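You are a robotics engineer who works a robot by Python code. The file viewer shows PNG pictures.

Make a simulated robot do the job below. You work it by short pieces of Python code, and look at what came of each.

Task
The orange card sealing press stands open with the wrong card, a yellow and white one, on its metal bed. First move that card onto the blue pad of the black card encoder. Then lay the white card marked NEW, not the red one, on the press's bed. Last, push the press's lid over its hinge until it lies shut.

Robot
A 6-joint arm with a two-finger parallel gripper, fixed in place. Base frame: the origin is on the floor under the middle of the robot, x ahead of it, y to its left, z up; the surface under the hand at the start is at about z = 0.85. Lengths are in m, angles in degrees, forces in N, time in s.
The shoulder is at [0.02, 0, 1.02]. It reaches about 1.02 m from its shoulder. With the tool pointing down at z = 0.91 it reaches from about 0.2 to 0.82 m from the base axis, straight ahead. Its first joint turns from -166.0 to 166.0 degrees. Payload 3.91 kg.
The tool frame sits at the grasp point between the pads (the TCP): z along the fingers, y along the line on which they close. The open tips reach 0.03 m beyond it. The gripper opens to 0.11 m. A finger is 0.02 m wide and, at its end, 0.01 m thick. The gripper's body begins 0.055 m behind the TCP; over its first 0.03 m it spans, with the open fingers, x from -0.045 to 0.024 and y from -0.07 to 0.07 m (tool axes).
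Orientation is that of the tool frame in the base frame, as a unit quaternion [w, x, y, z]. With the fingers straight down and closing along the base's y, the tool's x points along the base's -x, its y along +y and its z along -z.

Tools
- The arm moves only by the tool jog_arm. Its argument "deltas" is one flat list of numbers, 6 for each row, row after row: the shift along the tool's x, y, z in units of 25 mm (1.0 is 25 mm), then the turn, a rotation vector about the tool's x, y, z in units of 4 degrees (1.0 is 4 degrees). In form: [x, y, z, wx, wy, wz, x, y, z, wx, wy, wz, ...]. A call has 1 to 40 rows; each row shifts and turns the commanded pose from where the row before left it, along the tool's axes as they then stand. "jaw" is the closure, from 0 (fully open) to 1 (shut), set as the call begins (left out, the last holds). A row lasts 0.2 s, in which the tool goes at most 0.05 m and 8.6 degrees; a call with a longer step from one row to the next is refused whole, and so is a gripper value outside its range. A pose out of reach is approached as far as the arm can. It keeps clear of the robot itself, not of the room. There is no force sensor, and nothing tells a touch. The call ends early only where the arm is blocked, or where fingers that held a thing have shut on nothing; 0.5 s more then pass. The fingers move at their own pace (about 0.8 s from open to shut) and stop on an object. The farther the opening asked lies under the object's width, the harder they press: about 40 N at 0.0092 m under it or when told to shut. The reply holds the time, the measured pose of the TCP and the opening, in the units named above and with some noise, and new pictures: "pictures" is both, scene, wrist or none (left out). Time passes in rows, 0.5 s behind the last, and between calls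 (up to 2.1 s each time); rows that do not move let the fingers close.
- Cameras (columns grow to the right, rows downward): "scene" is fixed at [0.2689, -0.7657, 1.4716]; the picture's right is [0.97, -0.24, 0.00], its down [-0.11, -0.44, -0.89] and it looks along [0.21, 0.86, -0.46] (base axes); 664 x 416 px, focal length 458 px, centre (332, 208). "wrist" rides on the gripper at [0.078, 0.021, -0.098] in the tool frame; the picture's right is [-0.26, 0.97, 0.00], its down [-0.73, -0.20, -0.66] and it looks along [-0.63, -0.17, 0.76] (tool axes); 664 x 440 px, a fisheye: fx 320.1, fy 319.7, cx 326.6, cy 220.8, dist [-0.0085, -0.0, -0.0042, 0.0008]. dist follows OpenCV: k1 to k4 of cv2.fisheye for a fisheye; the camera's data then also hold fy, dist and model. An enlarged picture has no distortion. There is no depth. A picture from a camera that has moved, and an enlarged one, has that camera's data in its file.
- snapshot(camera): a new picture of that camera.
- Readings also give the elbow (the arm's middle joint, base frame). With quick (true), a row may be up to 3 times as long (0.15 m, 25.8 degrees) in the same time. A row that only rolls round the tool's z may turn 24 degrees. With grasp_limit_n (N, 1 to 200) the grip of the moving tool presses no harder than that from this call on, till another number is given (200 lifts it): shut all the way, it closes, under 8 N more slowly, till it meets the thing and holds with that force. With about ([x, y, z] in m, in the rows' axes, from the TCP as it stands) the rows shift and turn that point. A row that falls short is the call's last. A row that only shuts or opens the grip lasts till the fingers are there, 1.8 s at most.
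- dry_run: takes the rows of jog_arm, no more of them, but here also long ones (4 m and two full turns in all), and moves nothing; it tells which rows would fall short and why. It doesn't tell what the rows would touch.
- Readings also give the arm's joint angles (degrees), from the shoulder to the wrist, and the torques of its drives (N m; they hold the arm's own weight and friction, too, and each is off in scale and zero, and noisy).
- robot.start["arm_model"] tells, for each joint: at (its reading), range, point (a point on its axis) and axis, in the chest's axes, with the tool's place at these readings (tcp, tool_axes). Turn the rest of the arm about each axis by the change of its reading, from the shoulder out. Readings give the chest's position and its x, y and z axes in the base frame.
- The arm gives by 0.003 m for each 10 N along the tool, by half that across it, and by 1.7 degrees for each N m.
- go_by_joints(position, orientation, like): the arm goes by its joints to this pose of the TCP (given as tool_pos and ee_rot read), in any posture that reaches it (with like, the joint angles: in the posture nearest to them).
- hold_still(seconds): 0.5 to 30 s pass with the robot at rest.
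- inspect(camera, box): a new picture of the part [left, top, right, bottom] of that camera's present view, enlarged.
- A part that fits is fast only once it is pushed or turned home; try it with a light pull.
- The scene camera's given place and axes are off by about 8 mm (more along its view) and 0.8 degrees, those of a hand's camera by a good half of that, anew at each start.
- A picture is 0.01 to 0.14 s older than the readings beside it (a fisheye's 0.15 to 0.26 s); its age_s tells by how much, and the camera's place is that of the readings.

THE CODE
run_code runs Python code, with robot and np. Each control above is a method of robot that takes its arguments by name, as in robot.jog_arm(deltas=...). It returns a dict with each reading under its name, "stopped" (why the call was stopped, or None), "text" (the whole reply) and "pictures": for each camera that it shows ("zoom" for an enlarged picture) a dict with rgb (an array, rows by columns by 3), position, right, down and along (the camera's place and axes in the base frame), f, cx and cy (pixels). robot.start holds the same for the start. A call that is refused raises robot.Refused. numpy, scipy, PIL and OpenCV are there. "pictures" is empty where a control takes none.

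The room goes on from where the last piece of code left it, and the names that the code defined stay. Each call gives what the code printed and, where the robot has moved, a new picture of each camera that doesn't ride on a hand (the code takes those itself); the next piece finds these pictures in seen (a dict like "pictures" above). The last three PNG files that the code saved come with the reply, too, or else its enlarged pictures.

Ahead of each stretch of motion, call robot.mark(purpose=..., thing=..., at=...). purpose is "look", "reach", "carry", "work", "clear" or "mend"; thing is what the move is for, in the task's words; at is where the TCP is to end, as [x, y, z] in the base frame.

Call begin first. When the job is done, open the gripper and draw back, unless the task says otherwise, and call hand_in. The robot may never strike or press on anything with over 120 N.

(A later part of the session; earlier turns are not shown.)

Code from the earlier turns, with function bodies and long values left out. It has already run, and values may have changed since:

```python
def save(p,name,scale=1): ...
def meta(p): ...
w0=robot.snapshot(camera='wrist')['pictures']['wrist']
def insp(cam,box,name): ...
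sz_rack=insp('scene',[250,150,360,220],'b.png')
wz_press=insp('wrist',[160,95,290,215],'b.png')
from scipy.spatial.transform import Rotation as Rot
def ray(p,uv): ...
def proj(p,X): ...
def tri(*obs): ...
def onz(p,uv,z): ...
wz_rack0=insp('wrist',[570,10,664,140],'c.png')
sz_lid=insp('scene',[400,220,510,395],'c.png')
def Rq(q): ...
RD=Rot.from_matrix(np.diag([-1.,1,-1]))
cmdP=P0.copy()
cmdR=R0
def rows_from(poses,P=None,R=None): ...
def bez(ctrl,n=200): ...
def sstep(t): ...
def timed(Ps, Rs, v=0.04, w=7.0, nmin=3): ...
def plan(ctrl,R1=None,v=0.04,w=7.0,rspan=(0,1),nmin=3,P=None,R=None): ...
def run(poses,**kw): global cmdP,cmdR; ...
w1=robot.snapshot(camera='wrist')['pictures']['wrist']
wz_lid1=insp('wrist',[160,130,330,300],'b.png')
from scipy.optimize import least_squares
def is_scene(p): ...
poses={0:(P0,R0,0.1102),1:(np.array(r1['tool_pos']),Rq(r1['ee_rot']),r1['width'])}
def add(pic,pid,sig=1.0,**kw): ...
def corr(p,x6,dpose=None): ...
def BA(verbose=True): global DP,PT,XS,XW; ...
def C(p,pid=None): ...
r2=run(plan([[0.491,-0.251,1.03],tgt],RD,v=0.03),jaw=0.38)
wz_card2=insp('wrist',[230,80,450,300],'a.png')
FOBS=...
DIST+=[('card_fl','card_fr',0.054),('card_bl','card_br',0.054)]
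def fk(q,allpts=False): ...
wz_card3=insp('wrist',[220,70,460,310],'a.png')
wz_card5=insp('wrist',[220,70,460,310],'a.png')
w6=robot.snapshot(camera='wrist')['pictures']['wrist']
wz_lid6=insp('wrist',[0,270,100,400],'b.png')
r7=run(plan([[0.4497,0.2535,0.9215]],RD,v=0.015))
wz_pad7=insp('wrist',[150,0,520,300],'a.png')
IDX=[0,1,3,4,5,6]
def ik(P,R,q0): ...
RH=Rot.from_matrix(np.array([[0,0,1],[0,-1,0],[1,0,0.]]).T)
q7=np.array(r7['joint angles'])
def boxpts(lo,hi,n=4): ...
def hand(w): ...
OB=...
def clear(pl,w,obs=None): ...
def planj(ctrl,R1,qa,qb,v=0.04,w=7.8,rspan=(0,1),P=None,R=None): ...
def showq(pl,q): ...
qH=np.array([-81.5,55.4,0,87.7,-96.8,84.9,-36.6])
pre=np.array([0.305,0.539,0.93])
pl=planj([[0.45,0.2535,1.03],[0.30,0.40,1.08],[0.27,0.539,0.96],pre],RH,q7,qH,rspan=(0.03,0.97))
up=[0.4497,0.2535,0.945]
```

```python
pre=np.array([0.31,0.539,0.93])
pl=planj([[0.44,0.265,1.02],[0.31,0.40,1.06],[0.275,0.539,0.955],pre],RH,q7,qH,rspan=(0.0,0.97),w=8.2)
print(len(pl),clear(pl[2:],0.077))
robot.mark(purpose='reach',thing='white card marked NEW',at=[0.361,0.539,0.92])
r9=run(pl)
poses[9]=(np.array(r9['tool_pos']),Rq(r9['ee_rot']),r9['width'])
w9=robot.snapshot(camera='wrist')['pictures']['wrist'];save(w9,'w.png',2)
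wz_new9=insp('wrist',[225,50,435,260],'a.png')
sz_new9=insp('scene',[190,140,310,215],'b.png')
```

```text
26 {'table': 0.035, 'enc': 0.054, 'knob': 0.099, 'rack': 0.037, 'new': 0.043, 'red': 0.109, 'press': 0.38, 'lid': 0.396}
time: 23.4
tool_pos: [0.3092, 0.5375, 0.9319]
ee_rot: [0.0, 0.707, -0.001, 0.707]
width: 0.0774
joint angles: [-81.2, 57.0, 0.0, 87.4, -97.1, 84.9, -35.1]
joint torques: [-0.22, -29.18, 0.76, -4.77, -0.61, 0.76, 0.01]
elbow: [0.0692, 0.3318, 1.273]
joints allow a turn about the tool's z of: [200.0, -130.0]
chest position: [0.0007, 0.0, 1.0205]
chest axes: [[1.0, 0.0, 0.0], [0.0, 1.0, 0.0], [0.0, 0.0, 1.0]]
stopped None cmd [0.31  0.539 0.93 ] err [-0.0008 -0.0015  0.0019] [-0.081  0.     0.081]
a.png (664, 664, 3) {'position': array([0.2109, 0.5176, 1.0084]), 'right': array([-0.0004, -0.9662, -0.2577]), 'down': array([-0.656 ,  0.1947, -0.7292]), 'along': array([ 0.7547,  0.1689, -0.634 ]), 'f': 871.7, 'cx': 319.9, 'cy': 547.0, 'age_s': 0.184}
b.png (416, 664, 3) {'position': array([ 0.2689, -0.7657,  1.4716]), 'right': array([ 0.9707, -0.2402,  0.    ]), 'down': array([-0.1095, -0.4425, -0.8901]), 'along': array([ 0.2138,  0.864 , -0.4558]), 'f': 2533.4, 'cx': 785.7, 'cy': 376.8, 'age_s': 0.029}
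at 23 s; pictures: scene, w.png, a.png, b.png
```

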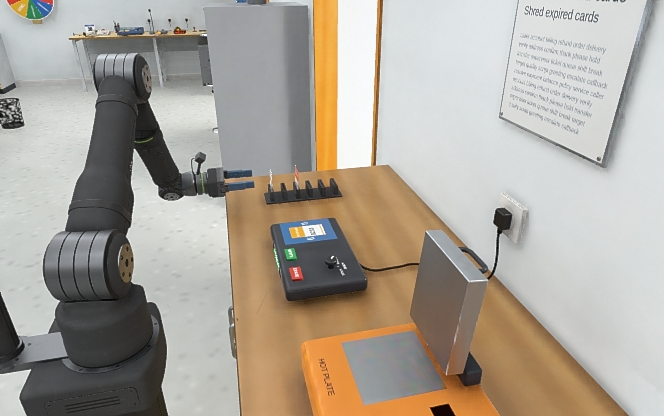

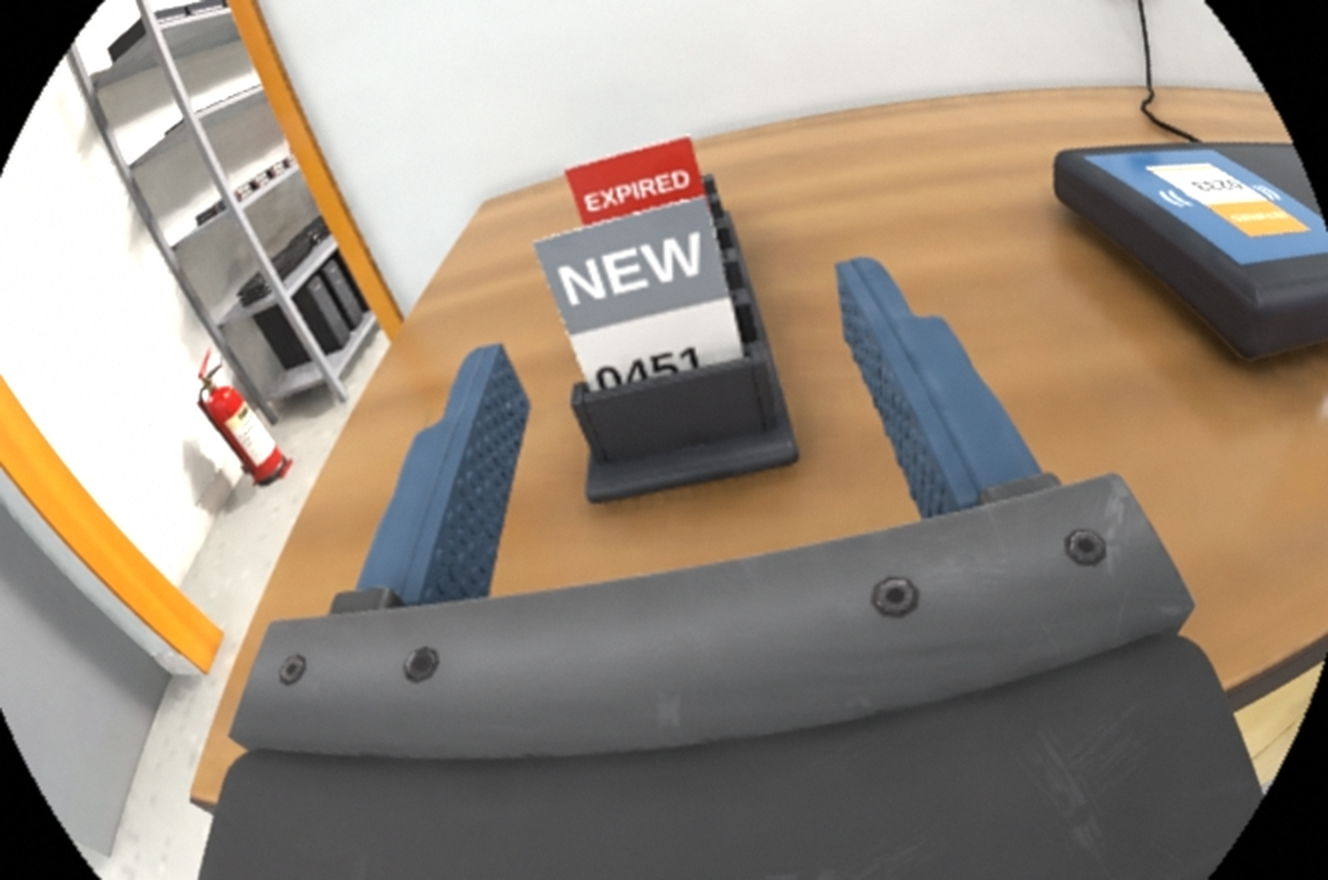

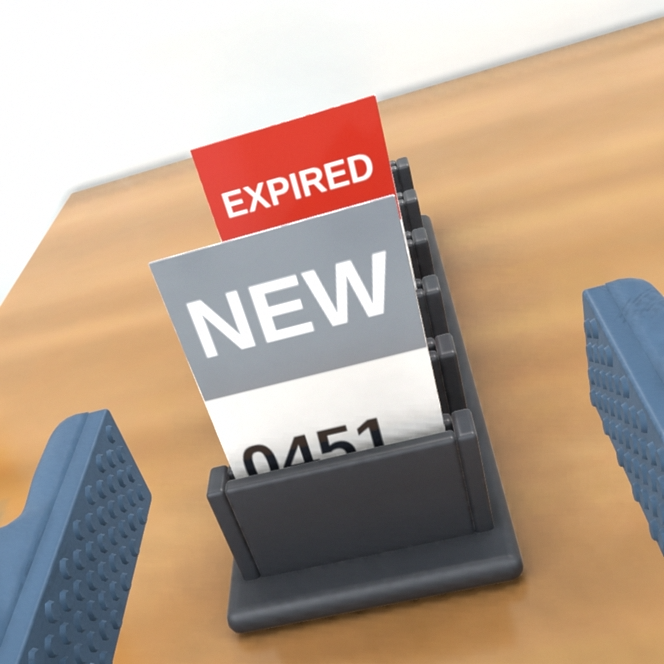

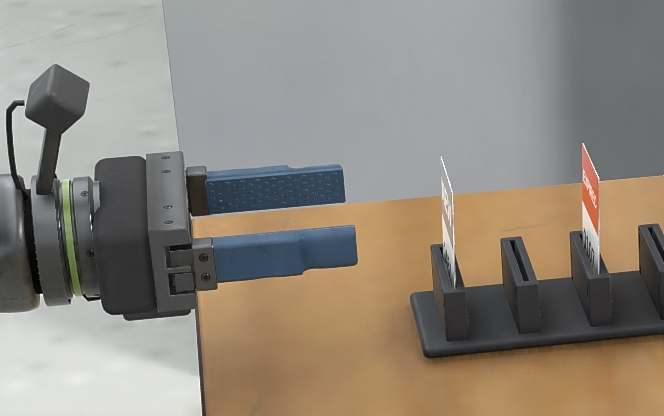

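```python
sz_new9b=robot.inspect(camera='scene',box=[228,160,300,205])['pictures']['zoom'];save(sz_new9b,'a.png',2);print(meta(sz_new9b))
add(wz_new9,9,1.0,new_tl=(149,263),new_tr=(394,195),red_tl=(191,150),red_tr=(375,96))
add(sz_rack,None,1.5,new_tl=(122,107),new_tr=(134,139),red_tl=(274,94),red_tr=(292,126))
add(wz_rack0,0,1.5,new_tr=(586,393),red_tl=(581,493),red_tr=(503,514))
FOBS+=[(sz_new9,9,1,-1,(344,169),2),(sz_new9,9,-1,-1,(345,203),2),(sz_new9,9,1,1,(355,225),2)]
DIST+=[('new_tl','new_tr',0.054),('red_tl','red_tr',0.054)]
BA()
```

```text
{'position': array([ 0.2689, -0.7657,  1.4716]), 'right': array([ 0.9707, -0.2402,  0.    ]), 'down': array([-0.1095, -0.4425, -0.8901]), 'along': array([ 0.2138,  0.864 , -0.4558]), 'f': 4222.3, 'cx': 959.1, 'cy': 443.2, 'age_s': 0.029}
cost 87.32401486934478 120 max 4.222836728344646 149 ab [0.0097 0.0011]
W [-0.0058  0.0038  0.0008] [ 0.3974 -0.2895  0.3646]
S [ 0.0054 -0.0034  0.016 ] [ 0.4204 -0.6303  0.0622]
0 [-0.0001 -0.0003  0.0002] [-0.0221  0.0514 -0.0256]
1 [-0.0003  0.0001 -0.0002] [-0.0338  0.0091 -0.0266]
2 [ 0.0002 -0.0003  0.0008] [ 0.0169 -0.0866  0.016 ]
3 [ 0.      0.0003 -0.0007] [0.0279 0.0559 0.008 ]
6 [ 0.0003  0.0004 -0.0001] [ 0.0509 -0.0344  0.0092]
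7 [ 0. -0. -0.] [ 0. -0.  0.]
9 [-0.0002 -0.0002 -0.0001] [-0.017  -0.0635 -0.0055]
bed_bl [ 0.5545 -0.1858  0.9199] [0.0006 0.0004 0.0007]
bed_br [ 0.5543 -0.3155  0.9199] [0.0006 0.0005 0.0007]
bed_fl [ 0.4247 -0.1849  0.9199] [0.0004 0.0003 0.0006]
bed_fr [ 0.4244 -0.3154  0.9199] [0.0004 0.0004 0.0007]
card_bl [ 0.5326 -0.2235  0.9198] [0.0005 0.0003 0.0006]
card_br [ 0.5327 -0.2774  0.9197] [0.0005 0.0003 0.0006]
card_fl [ 0.4468 -0.2233  0.9198] [0.0004 0.0003 0.0006]
card_fr [ 0.4467 -0.2772  0.9198] [0.0004 0.0003 0.0006]
disp_bl [ 0.5447 -0.3409  0.9203] [0.0006 0.0005 0.0007]
disp_br [ 0.5445 -0.4208  0.9203] [0.0007 0.0007 0.0008]
disp_fl [ 0.5149 -0.3407  0.9202] [0.0005 0.0004 0.0007]
disp_fr [ 0.5148 -0.4204  0.9202] [0.0006 0.0007 0.0008]
new_tl [0.3926 0.5796 0.943 ] [0.0009 0.0005 0.0006]
new_tr [0.3931 0.5255 0.943 ] [0.0007 0.0005 0.0006]
pad_bl [0.5146 0.3103 0.8906] [0.0008 0.0009 0.0007]
pad_br [0.5146 0.2002 0.8907] [0.0008 0.0008 0.0007]
pad_fl [0.3839 0.3099 0.8907] [0.0005 0.0006 0.0007]
pad_fr [0.3836 0.1994 0.8907] [0.0005 0.0004 0.0007]
red_tl [0.4726 0.5795 0.943 ] [0.0008 0.0006 0.0007]
red_tr [0.4733 0.5255 0.9429] [0.0008 0.0006 0.0006]
at 23 s; pictures: a.png
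```

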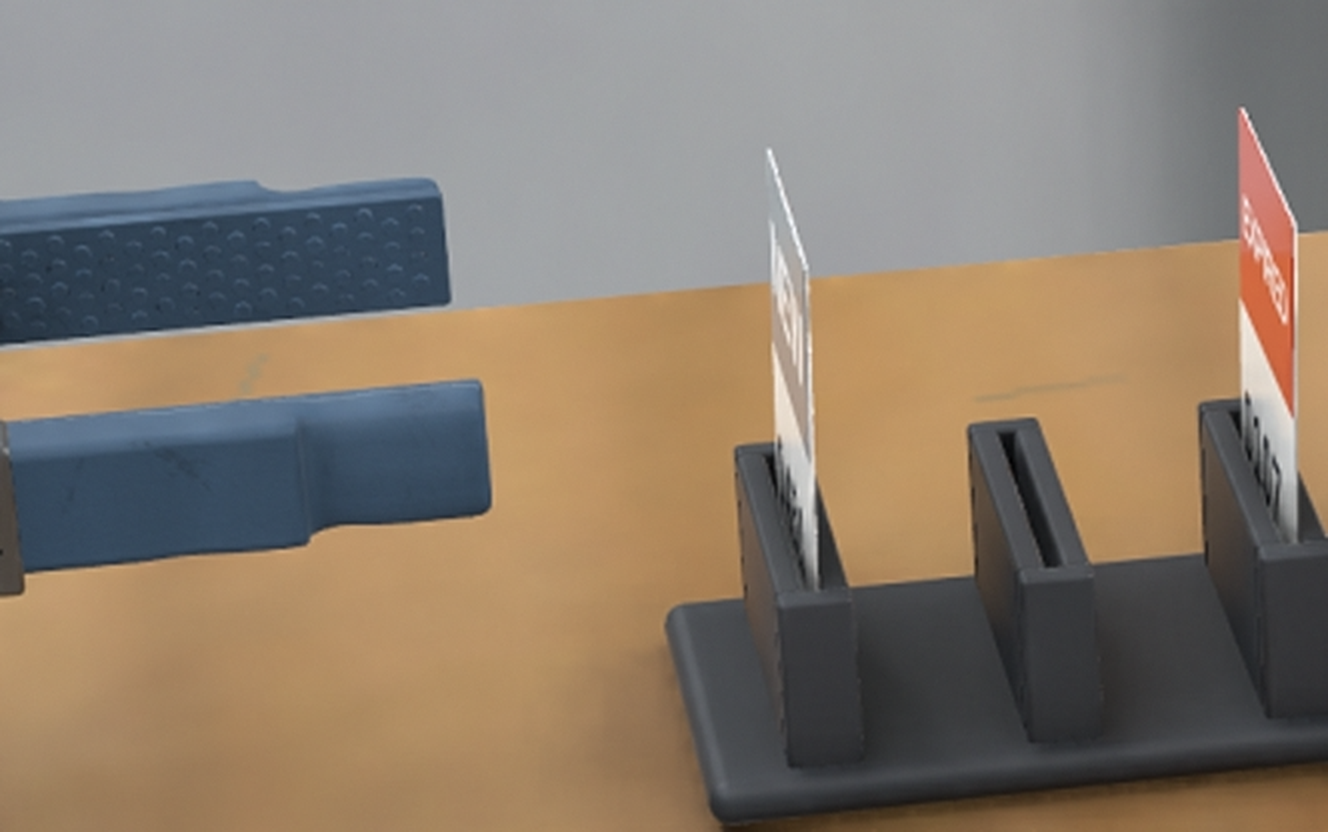

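```python
def onax(p,uv,ax,val):
    o,d=ray(p,uv);return o+d*(val-o[ax])/d[ax]
c=C(sz_new9b)
for uv in [(807,266),(812,430),(817,588)]: print(onax(c,np.array(uv)/2,1,0.5255))
for uv in [(769,149),(773,340)]: print(onax(c,np.array(uv)/2,1,0.5795))
print('finger far',[onax(c,np.array(uv)/2,1,0.5375+0.0397) for uv in [(441,192),(451,303)]])
print('finger near',[onax(c,np.array(uv)/2,1,0.5375-0.0397) for uv in [(482,378)]])
c=C(wz_new9,9)
for uv in [(205,401),(426,348),(234,477),(445,430)]: print(onax(c,uv,0,0.3928))
for uv in [(226,487),(451,438),(258,575),(472,533)]: print(onax(c,uv,0,0.3855))
```

```text
[0.3929 0.5255 0.9429]
[0.3918 0.5255 0.914 ]
[0.3908 0.5255 0.8857]
[0.3928 0.5795 0.9424]
[0.3912 0.5795 0.9078]
finger far [array([0.3379, 0.5772, 0.941 ]), array([0.3379, 0.5772, 0.921 ])]
finger near [array([0.3381, 0.4978, 0.9405])]
[0.3928 0.5801 0.9072]
[0.3928 0.5256 0.907 ]
[0.3928 0.5807 0.8838]
[0.3928 0.5253 0.8835]
[0.3855 0.5814 0.8863]
[0.3855 0.5243 0.8858]
[0.3855 0.5829 0.8556]
[0.3855 0.524  0.8549]
at 23 s; pictures: none, as the robot has not moved
```

```python
RH2=Rot.from_euler('y',2,degrees=True)*RH
print(RH2.as_matrix())
g=[0.366,0.5535,0.9145]
robot.mark(purpose='reach',thing='white card marked NEW',at=g)
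r10=run(plan([[0.33,0.5535,0.916],g],RH2,v=0.02,rspan=(0,0.7)),jaw=0.38)
poses[10]=(np.array(r10['tool_pos']),Rq(r10['ee_rot']),r10['width'])
wz_new10=insp('wrist',[220,70,460,310],'a.png')
sz_new10=robot.inspect(camera='scene',box=[228,160,300,205])['pictures']['zoom'];save(sz_new10,'b.png',2)
```

```text
[[ 0.0349  0.      0.9994]
 [ 0.     -1.      0.    ]
 [ 0.9994  0.     -0.0349]]
time: 25.2
tool_pos: [0.3652, 0.5544, 0.915]
ee_rot: [-0.001, 0.719, -0.003, 0.695]
width: 0.0683
joint angles: [-75.9, 60.2, 0.0, 81.6, -99.8, 79.9, -37.3]
joint torques: [-0.76, -29.46, 0.72, -5.76, -0.74, 0.73, 0.0]
elbow: [0.1062, 0.3367, 1.255]
joints allow a turn about the tool's z of: [210.0, -130.0]
chest position: [0.0007, 0.0, 1.0205]
chest axes: [[1.0, 0.0, 0.0], [0.0, 1.0, 0.0], [0.0, 0.0, 1.0]]
stopped None cmd [0.366  0.5535 0.9145] err [-0.0008  0.0009  0.0005] [-0.1564  0.0552  0.3269]
a.png (664, 664, 3) {'position': array([0.269 , 0.535 , 0.9943]), 'right': array([-0.0129, -0.9648, -0.2626]), 'down': array([-0.68  ,  0.2009, -0.7051]), 'along': array([ 0.7331,  0.1695, -0.6587]), 'f': 770.9, 'cx': 290.5, 'cy': 425.4, 'age_s': 0.2}
at 25 s; pictures: scene, a.png, b.png
```

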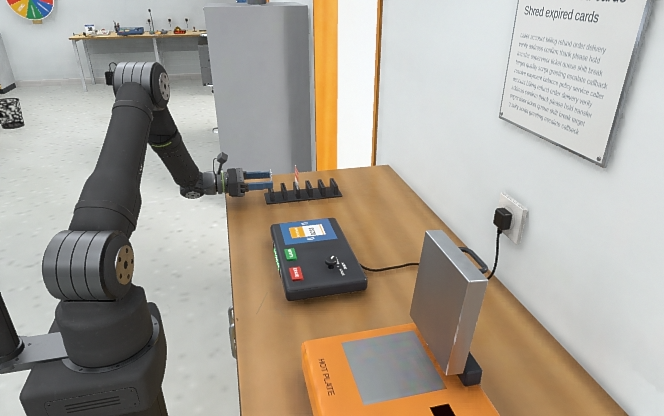

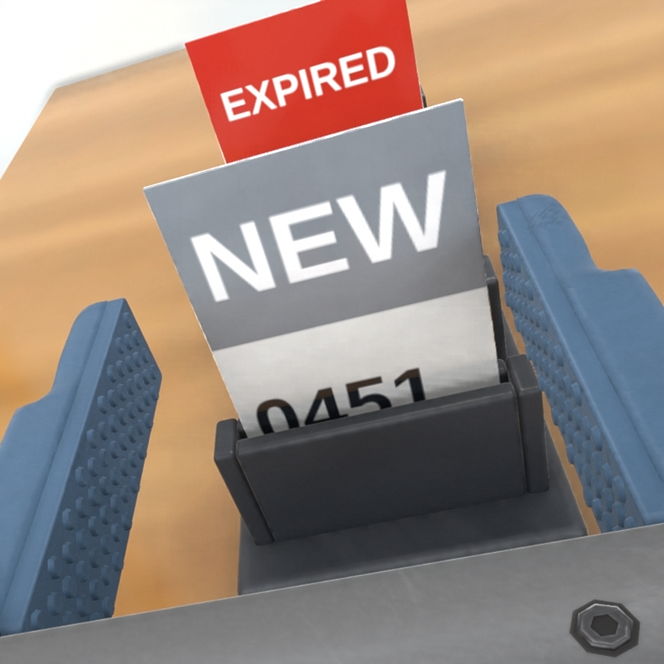

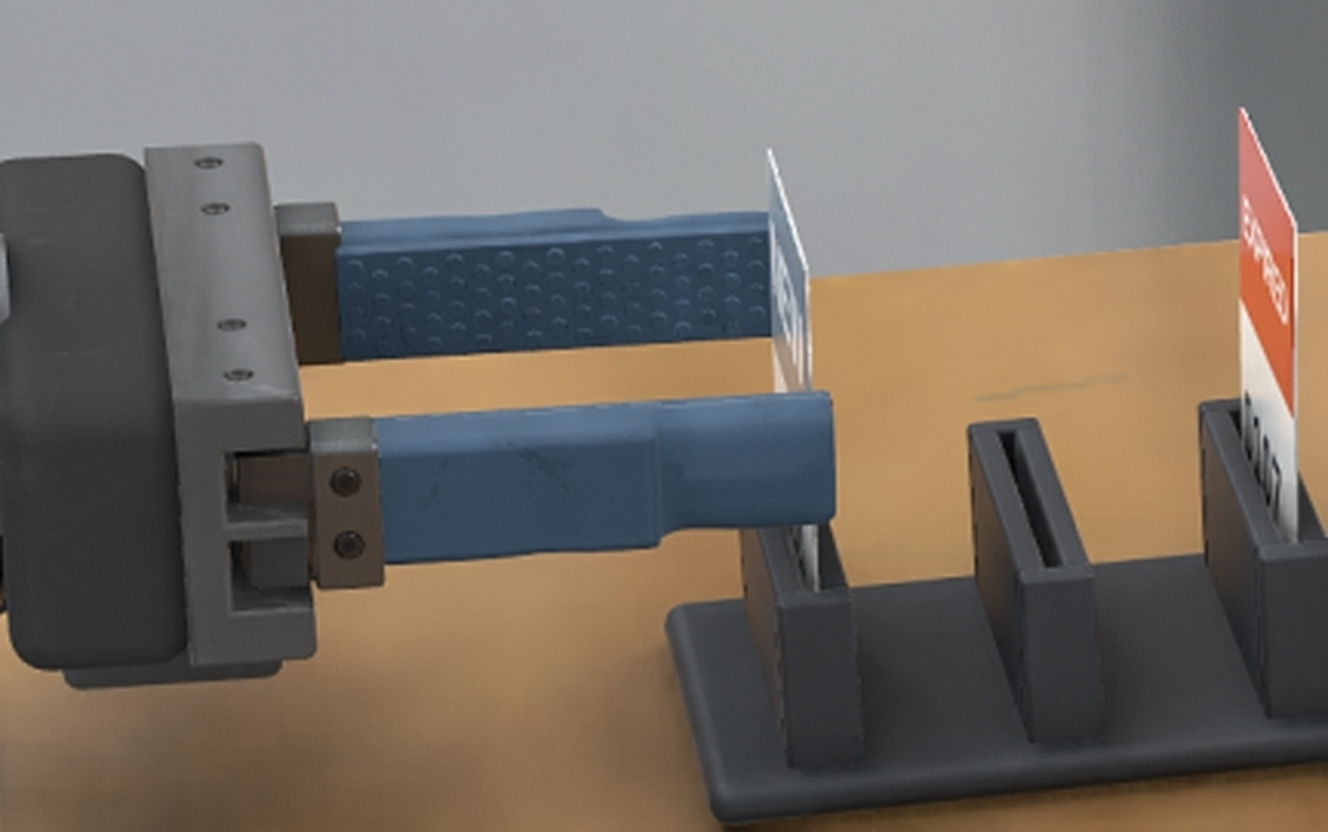

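```python
# mean camera pose in the tool frame
ws=[(w0,0),(w1,1),(wz_card2,2),(wz_card3,3),(w6,6),(wz_pad7,7),(w9,9),(wz_new10,10)]
cp=np.mean([poses[k][1].inv().apply(p['position']-poses[k][0]) for p,k in ws],axis=0)
cR=Rot.concatenate([poses[k][1].inv()*Rot.from_matrix(np.array([p['right'],p['down'],p['along']]).T) for p,k in ws]).mean().as_matrix()
def CT(p):
    q=dict(p);q['position']=cp;q['right'],q['down'],q['along']=cR.T;return corr(q,XW)
def edge_in_tool(p,a,b):
    c=CT(p)
    from scipy.optimize import brentq
    z=brentq(lambda z:np.linalg.norm(onz(c,a,z)-onz(c,b,z))-0.054,-0.02,0.15)
    return onz(c,a,z),onz(c,b,z)
print('yellow',edge_in_tool(wz_card5,(86,108),(419,10)),edge_in_tool(wz_card5,(167,290),(451,221)),edge_in_tool(wz_card5,(247,478),(482,431)))
print('new',edge_in_tool(wz_new10,(144,189),(463,100)),edge_in_tool(wz_new10,(212,351),(486,286)))
c=C(sz_new10);print([onax(c,np.array(uv)/2,1,0.5544-0.035) for uv in [(830,391)]])
```

```text
yellow (array([ 0.0441, -0.0281,  0.0287]), array([0.044 , 0.0259, 0.0287])) (array([ 0.0089, -0.028 ,  0.0293]), array([0.0086, 0.026 , 0.0293])) (array([-0.0423, -0.0282,  0.0287]), array([-0.0423,  0.0258,  0.0287]))
new (array([ 0.0297, -0.0237,  0.0265]), array([0.03  , 0.0303, 0.0265])) (array([-0.0052, -0.0237,  0.027 ]), array([-0.0049,  0.0303,  0.027 ]))
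[array([0.3947, 0.5194, 0.9232])]
at 25 s; pictures: none, as the robot has not moved
```

```python
g=np.array([0.366,0.5497,0.9145])
robot.mark(purpose='reach',thing='white card marked NEW',at=list(g))
run([(g,RH2)])
r11=run([(g,RH2)],jaw=1.0,grasp_limit_n=15)
wz_new11=insp('wrist',[220,70,460,310],'a.png')
sz_new11=robot.inspect(camera='scene',box=[228,160,300,205])['pictures']['zoom'];save(sz_new11,'b.png',2)
```

```text
time: 25.9
tool_pos: [0.3649, 0.5507, 0.9147]
ee_rot: [0.0, 0.719, -0.003, 0.695]
width: 0.0683
joint angles: [-75.7, 59.9, 0.0, 82.4, -100.0, 79.9, -36.8]
joint torques: [-0.41, -30.33, 0.59, -5.44, -0.73, 0.89, 0.02]
elbow: [0.105, 0.3393, 1.2589]
joints allow a turn about the tool's z of: [210.0, -130.0]
chest position: [0.0007, 0.0, 1.0205]
chest axes: [[1.0, 0.0, 0.0], [0.0, 1.0, 0.0], [0.0, 0.0, 1.0]]
stopped None cmd [0.366  0.5497 0.9145] err [-0.0011  0.001   0.0002] [-0.2388  0.0552  0.2473]
time: 27.8
tool_pos: [0.365, 0.5506, 0.9147]
ee_rot: [0.0, 0.719, -0.003, 0.695]
width: 0.0534
joint angles: [-75.7, 59.9, 0.0, 82.4, -100.0, 79.9, -36.8]
joint torques: [-0.48, -30.09, 1.28, -5.5, -0.59, 0.76, 0.0]
elbow: [0.105, 0.3393, 1.2589]
joints allow a turn about the tool's z of: [210.0, -130.0]
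chest position: [0.0007, 0.0, 1.0205]
chest axes: [[1.0, 0.0, 0.0], [0.0, 1.0, 0.0], [0.0, 0.0, 1.0]]
stopped None cmd [0.366  0.5497 0.9145] err [-0.001   0.0009  0.0002] [-0.2388  0.0552  0.2473]
a.png (664, 664, 3) {'position': array([0.2694, 0.5324, 0.995 ]), 'right': array([-0.0118, -0.9649, -0.2624]), 'down': array([-0.6788,  0.2003, -0.7065]), 'along': array([ 0.7342,  0.1698, -0.6573]), 'f': 770.9, 'cx': 290.5, 'cy': 425.4, 'age_s': 0.182}
at 28 s; pictures: scene, a.png, b.png
```

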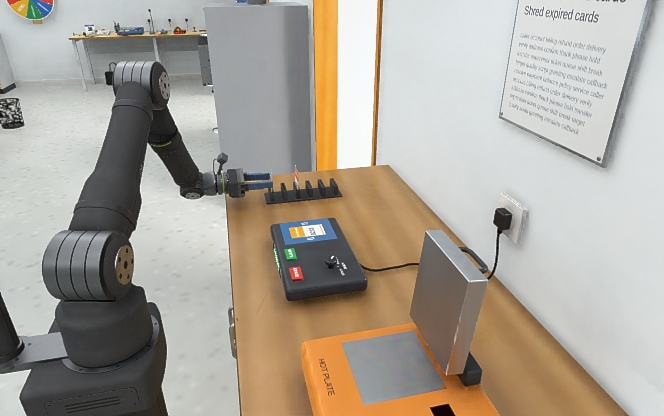

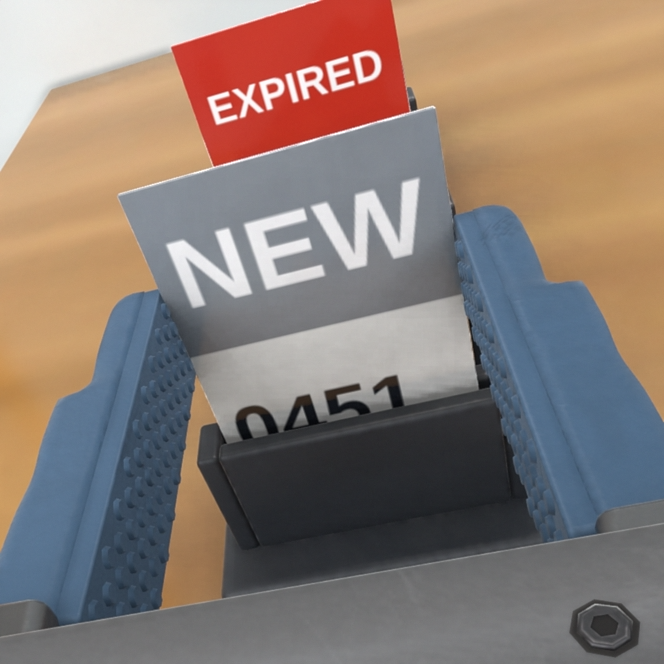

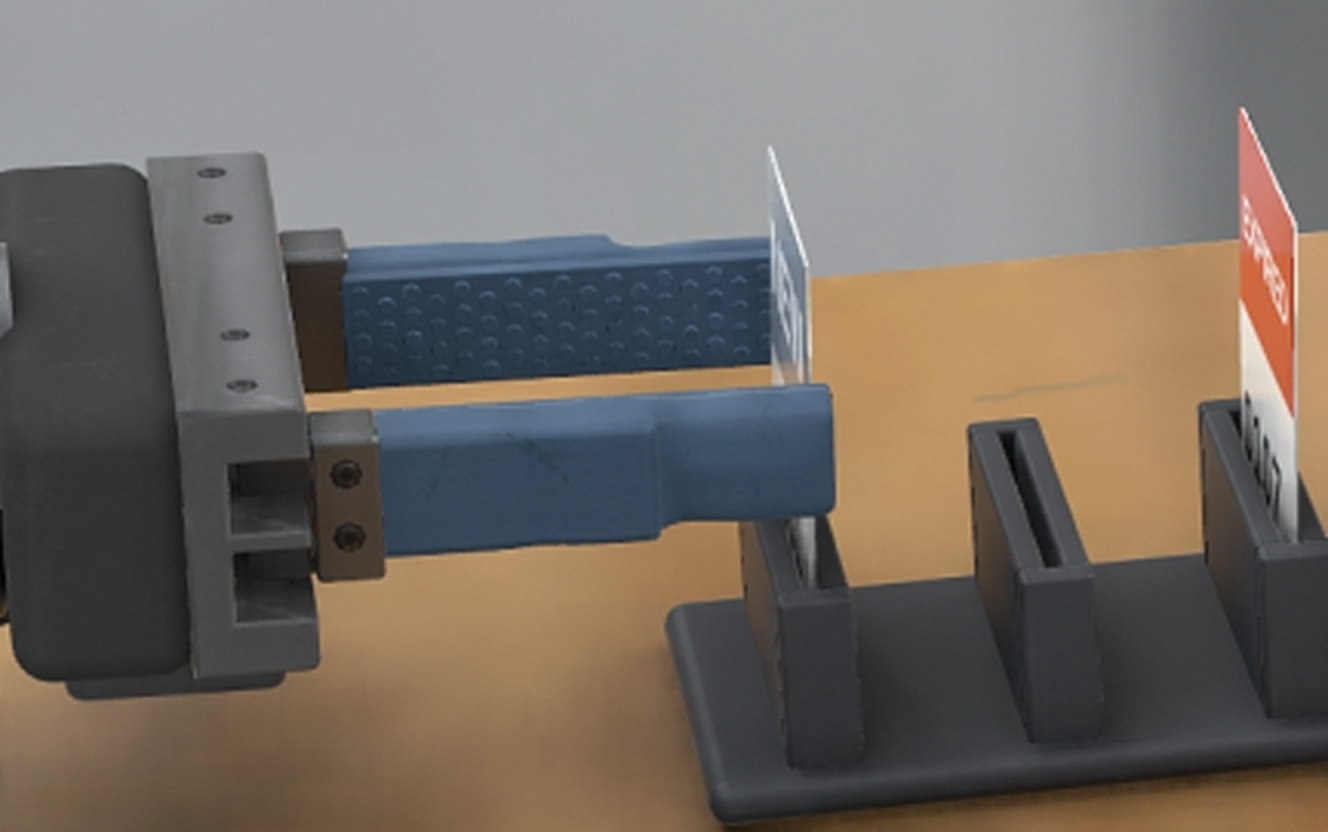

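```python
robot.mark(purpose='carry',thing='white card marked NEW',at=[0.476,-0.251,0.95])
r12=run(plan([cmdP+[0.0014,0,0.048]],RH2,v=0.015))
wz_new12=insp('wrist',[220,70,460,310],'a.png')
sz_new12=insp('scene',[230,140,350,215],'b.png')
```

```text
time: 29.7
tool_pos: [0.3679, 0.551, 0.9631]
ee_rot: [0.001, 0.72, 0.0, 0.693]
width: 0.0534
joint angles: [-75.5, 54.5, 0.0, 83.7, -99.4, 78.8, -41.3]
joint torques: [-1.06, -29.38, 1.09, -6.0, -0.59, 0.82, 0.05]
elbow: [0.1013, 0.3159, 1.2876]
joints allow a turn about the tool's z of: [210.0, -130.0]
chest position: [0.0007, 0.0, 1.0205]
chest axes: [[1.0, 0.0, 0.0], [0.0, 1.0, 0.0], [0.0, 0.0, 1.0]]
stopped None cmd [0.3674 0.5497 0.9625] err [0.0005 0.0013 0.0006] [-0.0825 -0.1894 -0.0797]
a.png (664, 664, 3) {'position': array([0.2731, 0.5307, 1.0433]), 'right': array([-0.0122, -0.9665, -0.2561]), 'down': array([-0.6815,  0.1955, -0.7053]), 'along': array([ 0.7317,  0.1658, -0.6611]), 'f': 770.9, 'cx': 290.5, 'cy': 425.4, 'age_s': 0.182}
b.png (416, 664, 3) {'position': array([ 0.2689, -0.7657,  1.4716]), 'right': array([ 0.9707, -0.2402,  0.    ]), 'down': array([-0.1095, -0.4425, -0.8901]), 'along': array([ 0.2138,  0.864 , -0.4558]), 'f': 2533.4, 'cx': 564.4, 'cy': 376.8, 'age_s': 0.026}
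at 30 s; pictures: scene, a.png, b.png
```

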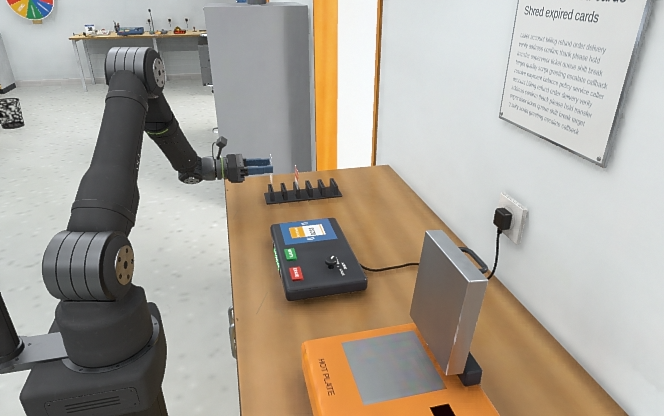

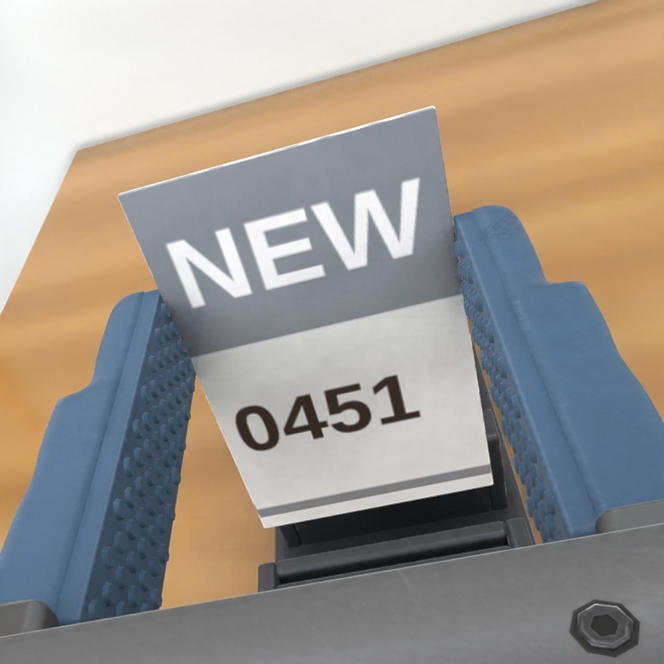

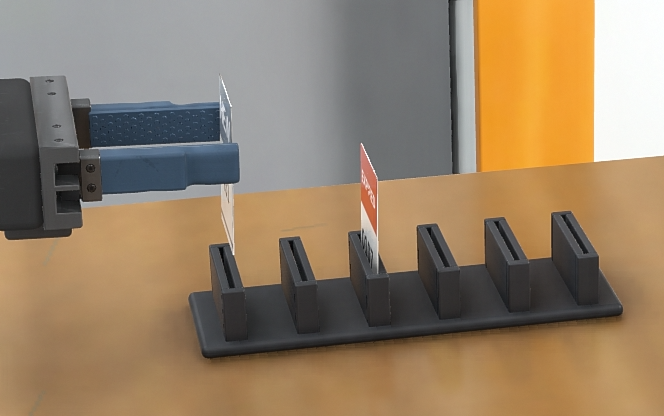

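```python
print('new',edge_in_tool(wz_new12,(118,195),(434,107)),edge_in_tool(wz_new12,(263,528),(492,484)))
_hand=hand
def hand(w): return np.vstack([_hand(w),boxpts([-.057,-.027,.026],[.03,.027,.028],5)])
qD=np.array(r2['joint angles'])
over=np.array([0.477,-0.251,0.975])
pl=planj([[0.36,0.53,1.06],[0.44,0.2,1.04],[0.477,-0.251,1.07],over],RD,np.array(r12['joint angles']),qD,rspan=(0.0,0.85),w=8.0,v=0.045)
print(len(pl),clear(pl,0.054));showq(pl,np.array(r12['joint angles']))
print(robot.dry_run(deltas=rows_from(pl))['text'])
```

```text
new (array([ 0.03  , -0.0283,  0.0262]), array([0.0302, 0.0257, 0.0262])) (array([-0.0553, -0.0281,  0.0245]), array([-0.0549,  0.0259,  0.0245]))
30 {'table': 0.061, 'enc': 0.077, 'knob': 0.072, 'rack': 0.018, 'new': 0.0, 'red': 0.063, 'press': 0.025, 'lid': 0.021}
[0.367  0.5476 0.9695] [-75.  54.  84. -99.  79. -41.] 
[0.3677 0.5355 0.9864] [-75.  51.  85. -96.  80. -43.] 
[0.3705 0.5152 1.0001] [-75.  49.  85. -90.  81. -44.] 
[0.3743 0.4915 1.0098] [-74.  47.  84. -84.  83. -45.] 
[0.3782 0.468  1.0166] [-72.  45.  84. -78.  86. -45.] 
[0.3822 0.4443 1.0219] [-71.  44.  83. -72.  88. -44.] 
[0.3863 0.4203 1.0261] [-69.  43.  83. -67.  89. -43.] 
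[0.3904 0.3962 1.0296] [-66.  41.  83. -62.  91. -41.] 
[0.3945 0.3716 1.0325] [-64.  39.  83. -57.  92. -39.] 
[0.3986 0.3468 1.035 ] [-61.  38.  83. -52.  93. -37.] 
[0.4027 0.3216 1.0371] [-58.  36.  84. -48.  93. -34.] 
[0.4068 0.2959 1.0388] [-54.  34.  85. -44.  93. -32.] 
[0.4109 0.2698 1.0403] [-51.  33.  86. -40.  93. -29.] 
[0.4151 0.2433 1.0415] [-47.  31.  87. -36.  92. -27.] 
[0.4192 0.2162 1.0424] [-43.  29.  88. -33.  91. -24.] 
[0.4233 0.1885 1.0431] [-38.  27.  89. -30.  89. -22.] 
[0.4275 0.1602 1.0436] [-34.  25.  91. -27.  87. -20.] 
[0.4317 0.131  1.0439] [-29.  23.  92. -24.  85. -19.] 
[0.4359 0.101  1.0438] [-23.  22.  93. -21.  83. -18.] 
[0.4402 0.0699 1.0435] [-18.  20.  94. -18.  81. -17.] 
[0.4445 0.0374 1.0428] [-12.  19.  95. -15.  78. -16.] 
[0.4489 0.0031 1.0417] [ -6.  18.  95. -12.  76. -16.] 
[ 0.4535 -0.0336  1.0398] [  0.  18.  95.  -9.  73. -16.] 
[ 0.4584 -0.0742  1.037 ] [  7.  18.  95.  -6.  71. -17.] 
[ 0.4635 -0.1179  1.0325] [ 14.  19.  94.  -3.  68. -18.] 
[ 0.4682 -0.1613  1.0259] [ 19.  21.  93.  -1.  66. -21.] 
[ 0.4726 -0.2039  1.0153] [ 24.  24.  90.   0.  65. -24.] 
[ 0.4758 -0.2368  0.9995] [ 27.  27.  88.   0.  64. -27.] 
[ 0.4769 -0.2499  0.9822] [ 29.  30.  88.   0.  62. -29.] 
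[ 0.477 -0.251  0.975] [ 29.  30.  89.   0.  61. -29.] 
every row is in reach
at 30 s; pictures: scene
```

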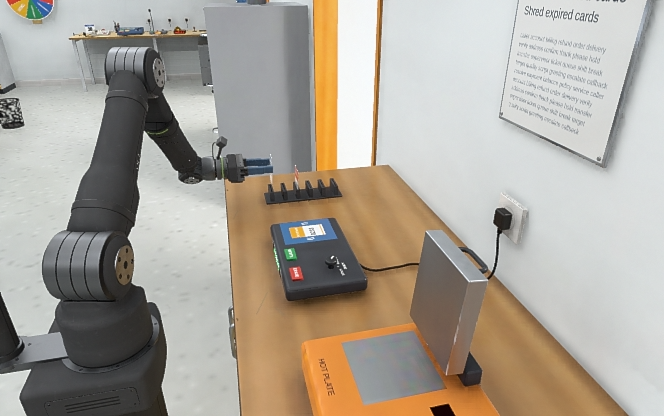

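```python
del OB['new']
sz_lidtop=robot.inspect(camera='scene',box=[405,222,510,292])['pictures']['zoom']
sz_hinge=robot.inspect(camera='scene',box=[405,325,510,395])['pictures']['zoom']
r13=run(pl)
poses[13]=(np.array(r13['tool_pos']),Rq(r13['ee_rot']),r13['width'])
wz_13=insp('wrist',[150,0,520,300],'a.png')
save(sz_lidtop,'b.png',2);save(sz_hinge,'c.png',2)
```

```text
time: 36.2
tool_pos: [0.4755, -0.2521, 0.9765]
ee_rot: [-0.002, -0.001, 1.0, 0.002]
width: 0.0534
joint angles: [28.9, 30.2, 0.0, 88.4, 0.1, 61.7, -29.1]
joint torques: [-0.67, -22.86, 1.08, -7.87, -0.05, -0.06, 0.09]
elbow: [0.184, -0.0889, 1.3974]
joints allow a turn about the tool's z of: [200.0, -140.0]
chest position: [0.0007, 0.0, 1.0205]
chest axes: [[1.0, 0.0, 0.0], [0.0, 1.0, 0.0], [0.0, 0.0, 1.0]]
stopped None cmd [ 0.477 -0.251  0.975] err [-0.0015 -0.0011  0.0015] [-0.2292  0.2292 -0.1146]
a.png (664, 664, 3) {'position': array([ 0.3978, -0.2298,  1.0725]), 'right': array([0.254 , 0.9673, 0.003 ]), 'down': array([ 0.7325, -0.1944,  0.6524]), 'along': array([ 0.6316, -0.1635, -0.7579]), 'f': 402.7, 'cx': 311.1, 'cy': 474.7, 'age_s': 0.179}
at 36 s; pictures: scene, a.png, b.png, c.png
```

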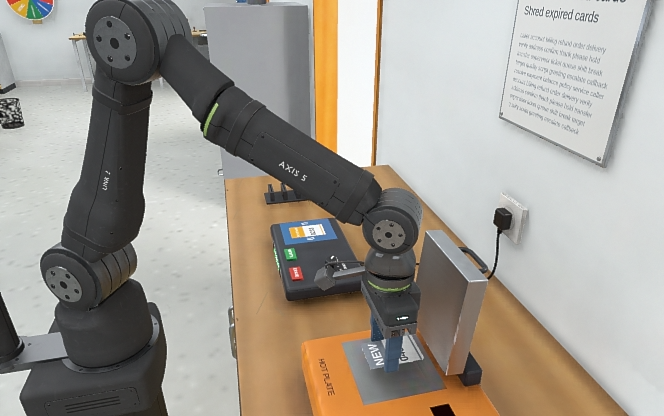

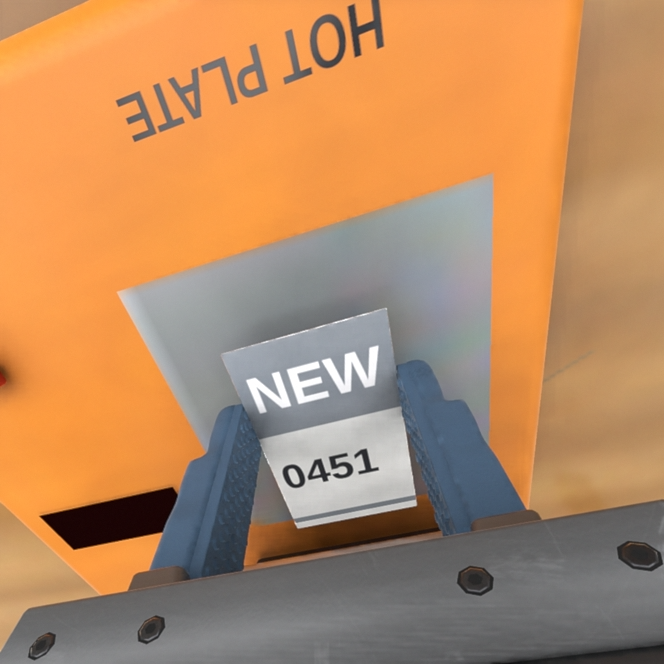

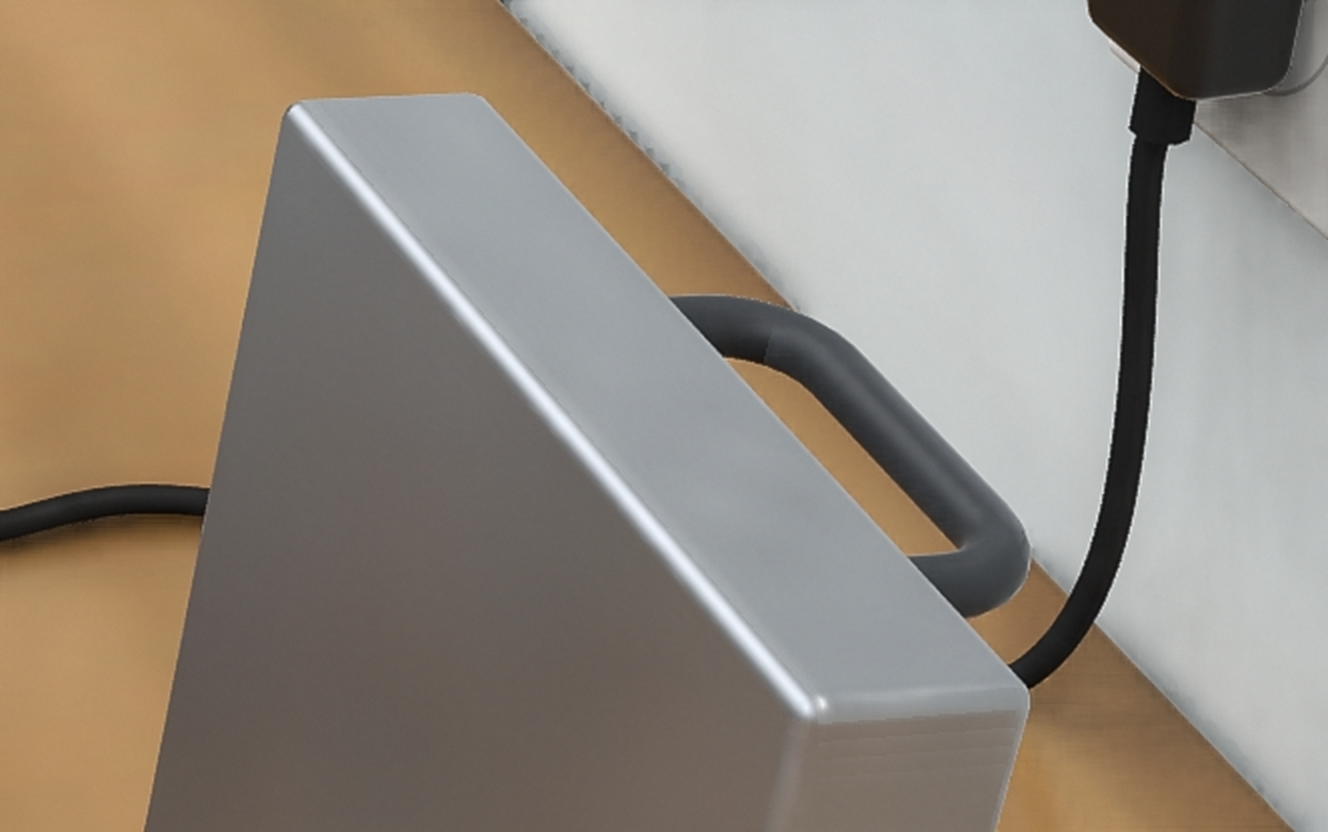

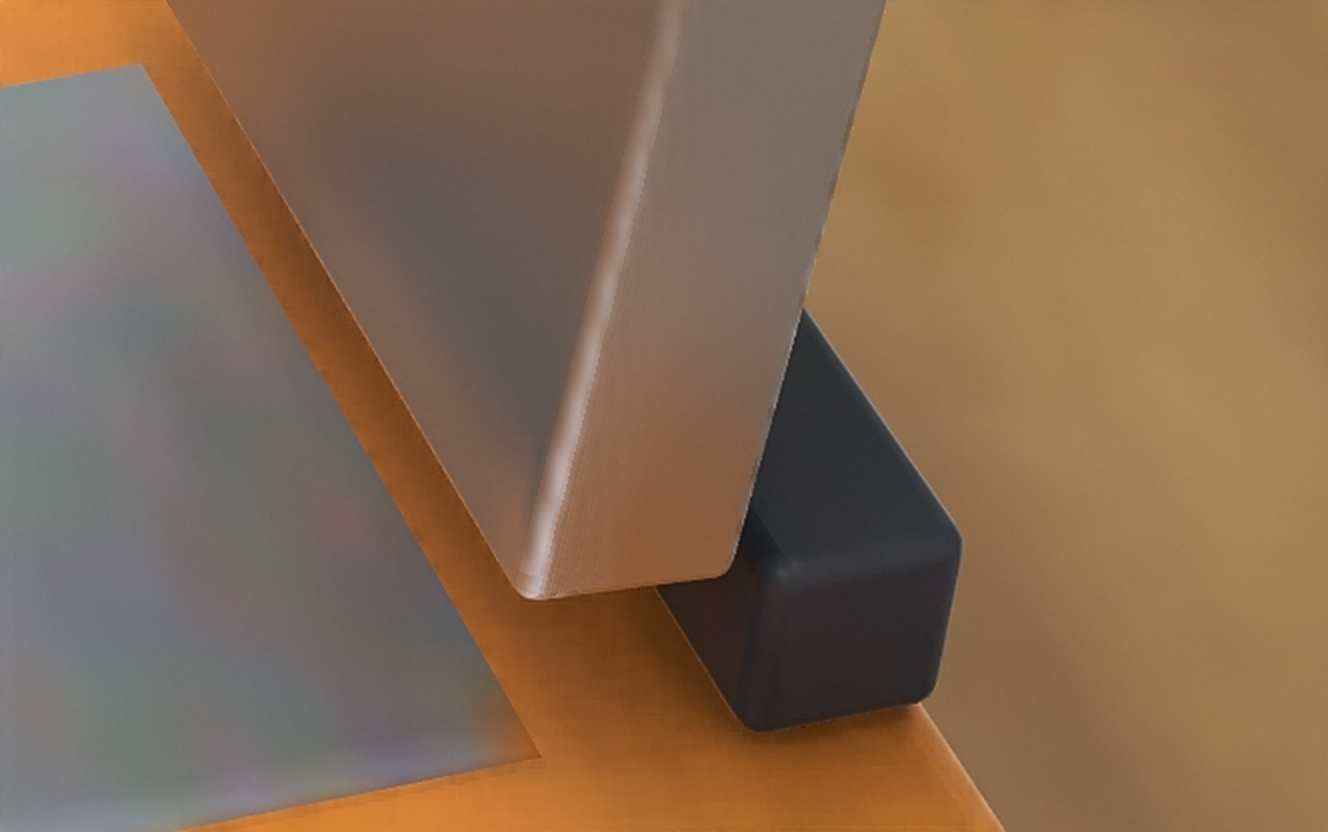

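```python
dn=[0.4775,-0.2502,0.9495]
robot.mark(purpose='carry',thing='white card marked NEW',at=dn)
r14=run(plan([dn],RD,v=0.012))
wz_14=insp('wrist',[150,0,520,300],'a.png')
ct=C(sz_lidtop);ch=C(sz_hinge)
print('lid foot near',tri((ch,(525/2,600/2)),(C(wz_lid1,1),(467,269))))
print('lid foot far',tri((C(sz_lid),(224,225)),(C(wz_press,0),(585,531)),(C(wz_lid6,6),(226,127))))
for hw in (0.075,0.08):
    yn=-0.2504-hw;yf=-0.2504+hw
    print(hw,'top near',onax(ct,(810/2,715/2),1,yn),onax(ct,(1033/2,695/2),1,yn))
    print('top far',onax(ct,(286/2,101/2),1,yf),onax(ct,(482/2,92/2),1,yf))
    print('foot near',onax(ch,(525/2,603/2),1,yn),onax(ch,(733/2,577/2),1,yn))
for hw in (0.035,0.04,0.045,0.05):
    print('handle',hw,onax(ct,(800/2,325/2),1,-0.2504+hw),onax(ct,(1025/2,585/2),1,-0.2504-hw))
print('block',onz(ch,(752/2,735/2),0.9197),onz(ch,(935/2,703/2),0.9197),onax(ch,(965/2,548/2),1,-0.32))
```

```text
time: 37.9
tool_pos: [0.4766, -0.2484, 0.9496]
ee_rot: [-0.002, -0.001, 1.0, 0.001]
width: 0.0534
joint angles: [28.6, 32.0, 0.0, 89.9, -0.1, 58.1, -28.6]
joint torques: [-0.88, -19.88, 0.94, -6.23, 0.1, -0.24, 0.07]
elbow: [0.195, -0.0951, 1.3938]
joints allow a turn about the tool's z of: [200.0, -140.0]
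chest position: [0.0006, 0.0, 1.0205]
chest axes: [[1.0, 0.0, 0.0001], [0.0, 1.0, 0.0], [-0.0001, 0.0, 1.0]]
stopped None cmd [ 0.4775 -0.2502  0.9495] err [-0.0009  0.0018  0.0001] [-0.1146  0.2292 -0.1146]
a.png (664, 664, 3) {'position': array([ 0.3989, -0.2277,  1.0458]), 'right': array([0.2566, 0.9665, 0.0002]), 'down': array([ 0.731 , -0.1942,  0.6541]), 'along': array([ 0.6322, -0.1677, -0.7564]), 'f': 402.7, 'cx': 311.1, 'cy': 474.7, 'age_s': 0.194}
lid foot near (array([ 0.5464, -0.3198,  0.953 ]), [0.0, 0.0])
lid foot far (array([ 0.545 , -0.1824,  0.9541]), [0.001, 0.0015, 0.0017])
0.075 top near [ 0.5578 -0.3254  1.1193] [ 0.5847 -0.3254  1.1173]
top far [ 0.564  -0.1754  1.1117] [ 0.5923 -0.1754  1.1092]
foot near [ 0.543  -0.3254  0.9592] [ 0.5706 -0.3254  0.9566]
0.08 top near [ 0.5545 -0.3304  1.1234] [ 0.5811 -0.3304  1.1214]
top far [ 0.5665 -0.1704  1.1086] [ 0.5951 -0.1704  1.1061]
foot near [ 0.5399 -0.3304  0.9652] [ 0.5672 -0.3304  0.9625]
handle 0.035 [ 0.6196 -0.2154  1.0928] [ 0.6097 -0.2854  1.1008]
handle 0.04 [ 0.6228 -0.2104  1.0893] [ 0.6062 -0.2904  1.1047]
handle 0.045 [ 0.626  -0.2054  1.0858] [ 0.6026 -0.2954  1.1086]
handle 0.05 [ 0.6292 -0.2004  1.0823] [ 0.5991 -0.3004  1.1126]
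block [ 0.5817 -0.3187  0.9197] [ 0.6067 -0.3195  0.9197] [ 0.6063 -0.32    0.947 ]
at 38 s; pictures: scene, a.png
```

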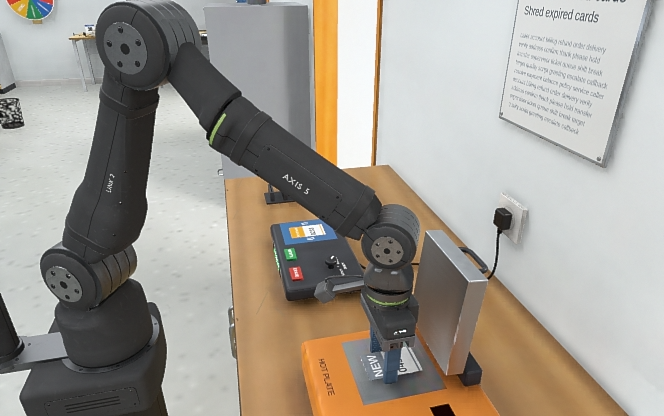

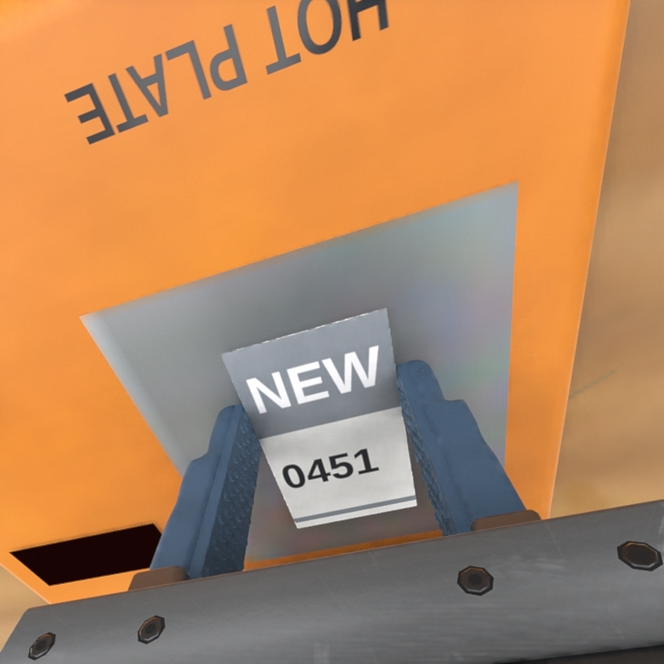

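```python
up=[0.4775,-0.2502,1.0]
robot.mark(purpose='clear',thing='white card marked NEW',at=up)
r15=run([(cmdP,cmdR)]*3+plan([up],RD,v=0.04),jaw=0.08)
poses[15]=(np.array(r15['tool_pos']),Rq(r15['ee_rot']),r15['width'])
wz_15=insp('wrist',[170,20,500,300],'a.png')
sz_15=insp('scene',[320,290,490,410],'b.png')
for z in (1.085,1.09,1.095,1.1,1.105):
    print(z,onz(ct,(720/2,326/2),z),onz(ct,(950/2,586/2),z),onz(ct,(900/2,440/2),z))
```

```text
time: 40.6
tool_pos: [0.4773, -0.2492, 0.999]
ee_rot: [0.001, -0.001, 1.0, -0.001]
width: 0.1009
joint angles: [28.6, 28.1, 0.0, 87.4, 0.0, 64.3, -28.7]
joint torques: [-0.47, -21.42, 0.87, -8.7, -0.03, 0.03, 0.05]
elbow: [0.1705, -0.0824, 1.4058]
joints allow a turn about the tool's z of: [200.0, -140.0]
chest position: [0.0006, 0.0, 1.0205]
chest axes: [[1.0, 0.0, 0.0001], [0.0, 1.0, 0.0], [-0.0001, 0.0, 1.0]]
stopped None cmd [ 0.4775 -0.2502  1.    ] err [-0.0002  0.001  -0.001 ] [ 0.1146 -0.1146 -0.1146]
a.png (664, 664, 3) {'position': array([ 0.3971, -0.2277,  1.0963]), 'right': array([ 0.2569,  0.9664, -0.0019]), 'down': array([ 0.7288, -0.1925,  0.6571]), 'along': array([ 0.6347, -0.1701, -0.7538]), 'f': 489.6, 'cx': 310.4, 'cy': 467.4, 'age_s': 0.193}
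b.png (416, 664, 3) {'position': array([ 0.2689, -0.7657,  1.4716]), 'right': array([ 0.9707, -0.2402,  0.    ]), 'down': array([-0.1095, -0.4425, -0.8901]), 'along': array([ 0.2138,  0.864 , -0.4558]), 'f': 1587.2, 'cx': 78.9, 'cy': -284.3, 'age_s': 0.038}
1.085 [ 0.6164 -0.2019  1.085 ] [ 0.615  -0.2633  1.085 ] [ 0.6255 -0.2324  1.085 ]
1.09 [ 0.612  -0.2091  1.09  ] [ 0.6106 -0.2697  1.09  ] [ 0.621  -0.2392  1.09  ]
1.095 [ 0.6076 -0.2163  1.095 ] [ 0.6062 -0.2761  1.095 ] [ 0.6165 -0.246   1.095 ]
1.1 [ 0.6031 -0.2235  1.1   ] [ 0.6018 -0.2825  1.1   ] [ 0.6119 -0.2528  1.1   ]
1.105 [ 0.5987 -0.2307  1.105 ] [ 0.5974 -0.2889  1.105 ] [ 0.6074 -0.2596  1.105 ]
at 41 s; pictures: scene, a.png, b.png
```

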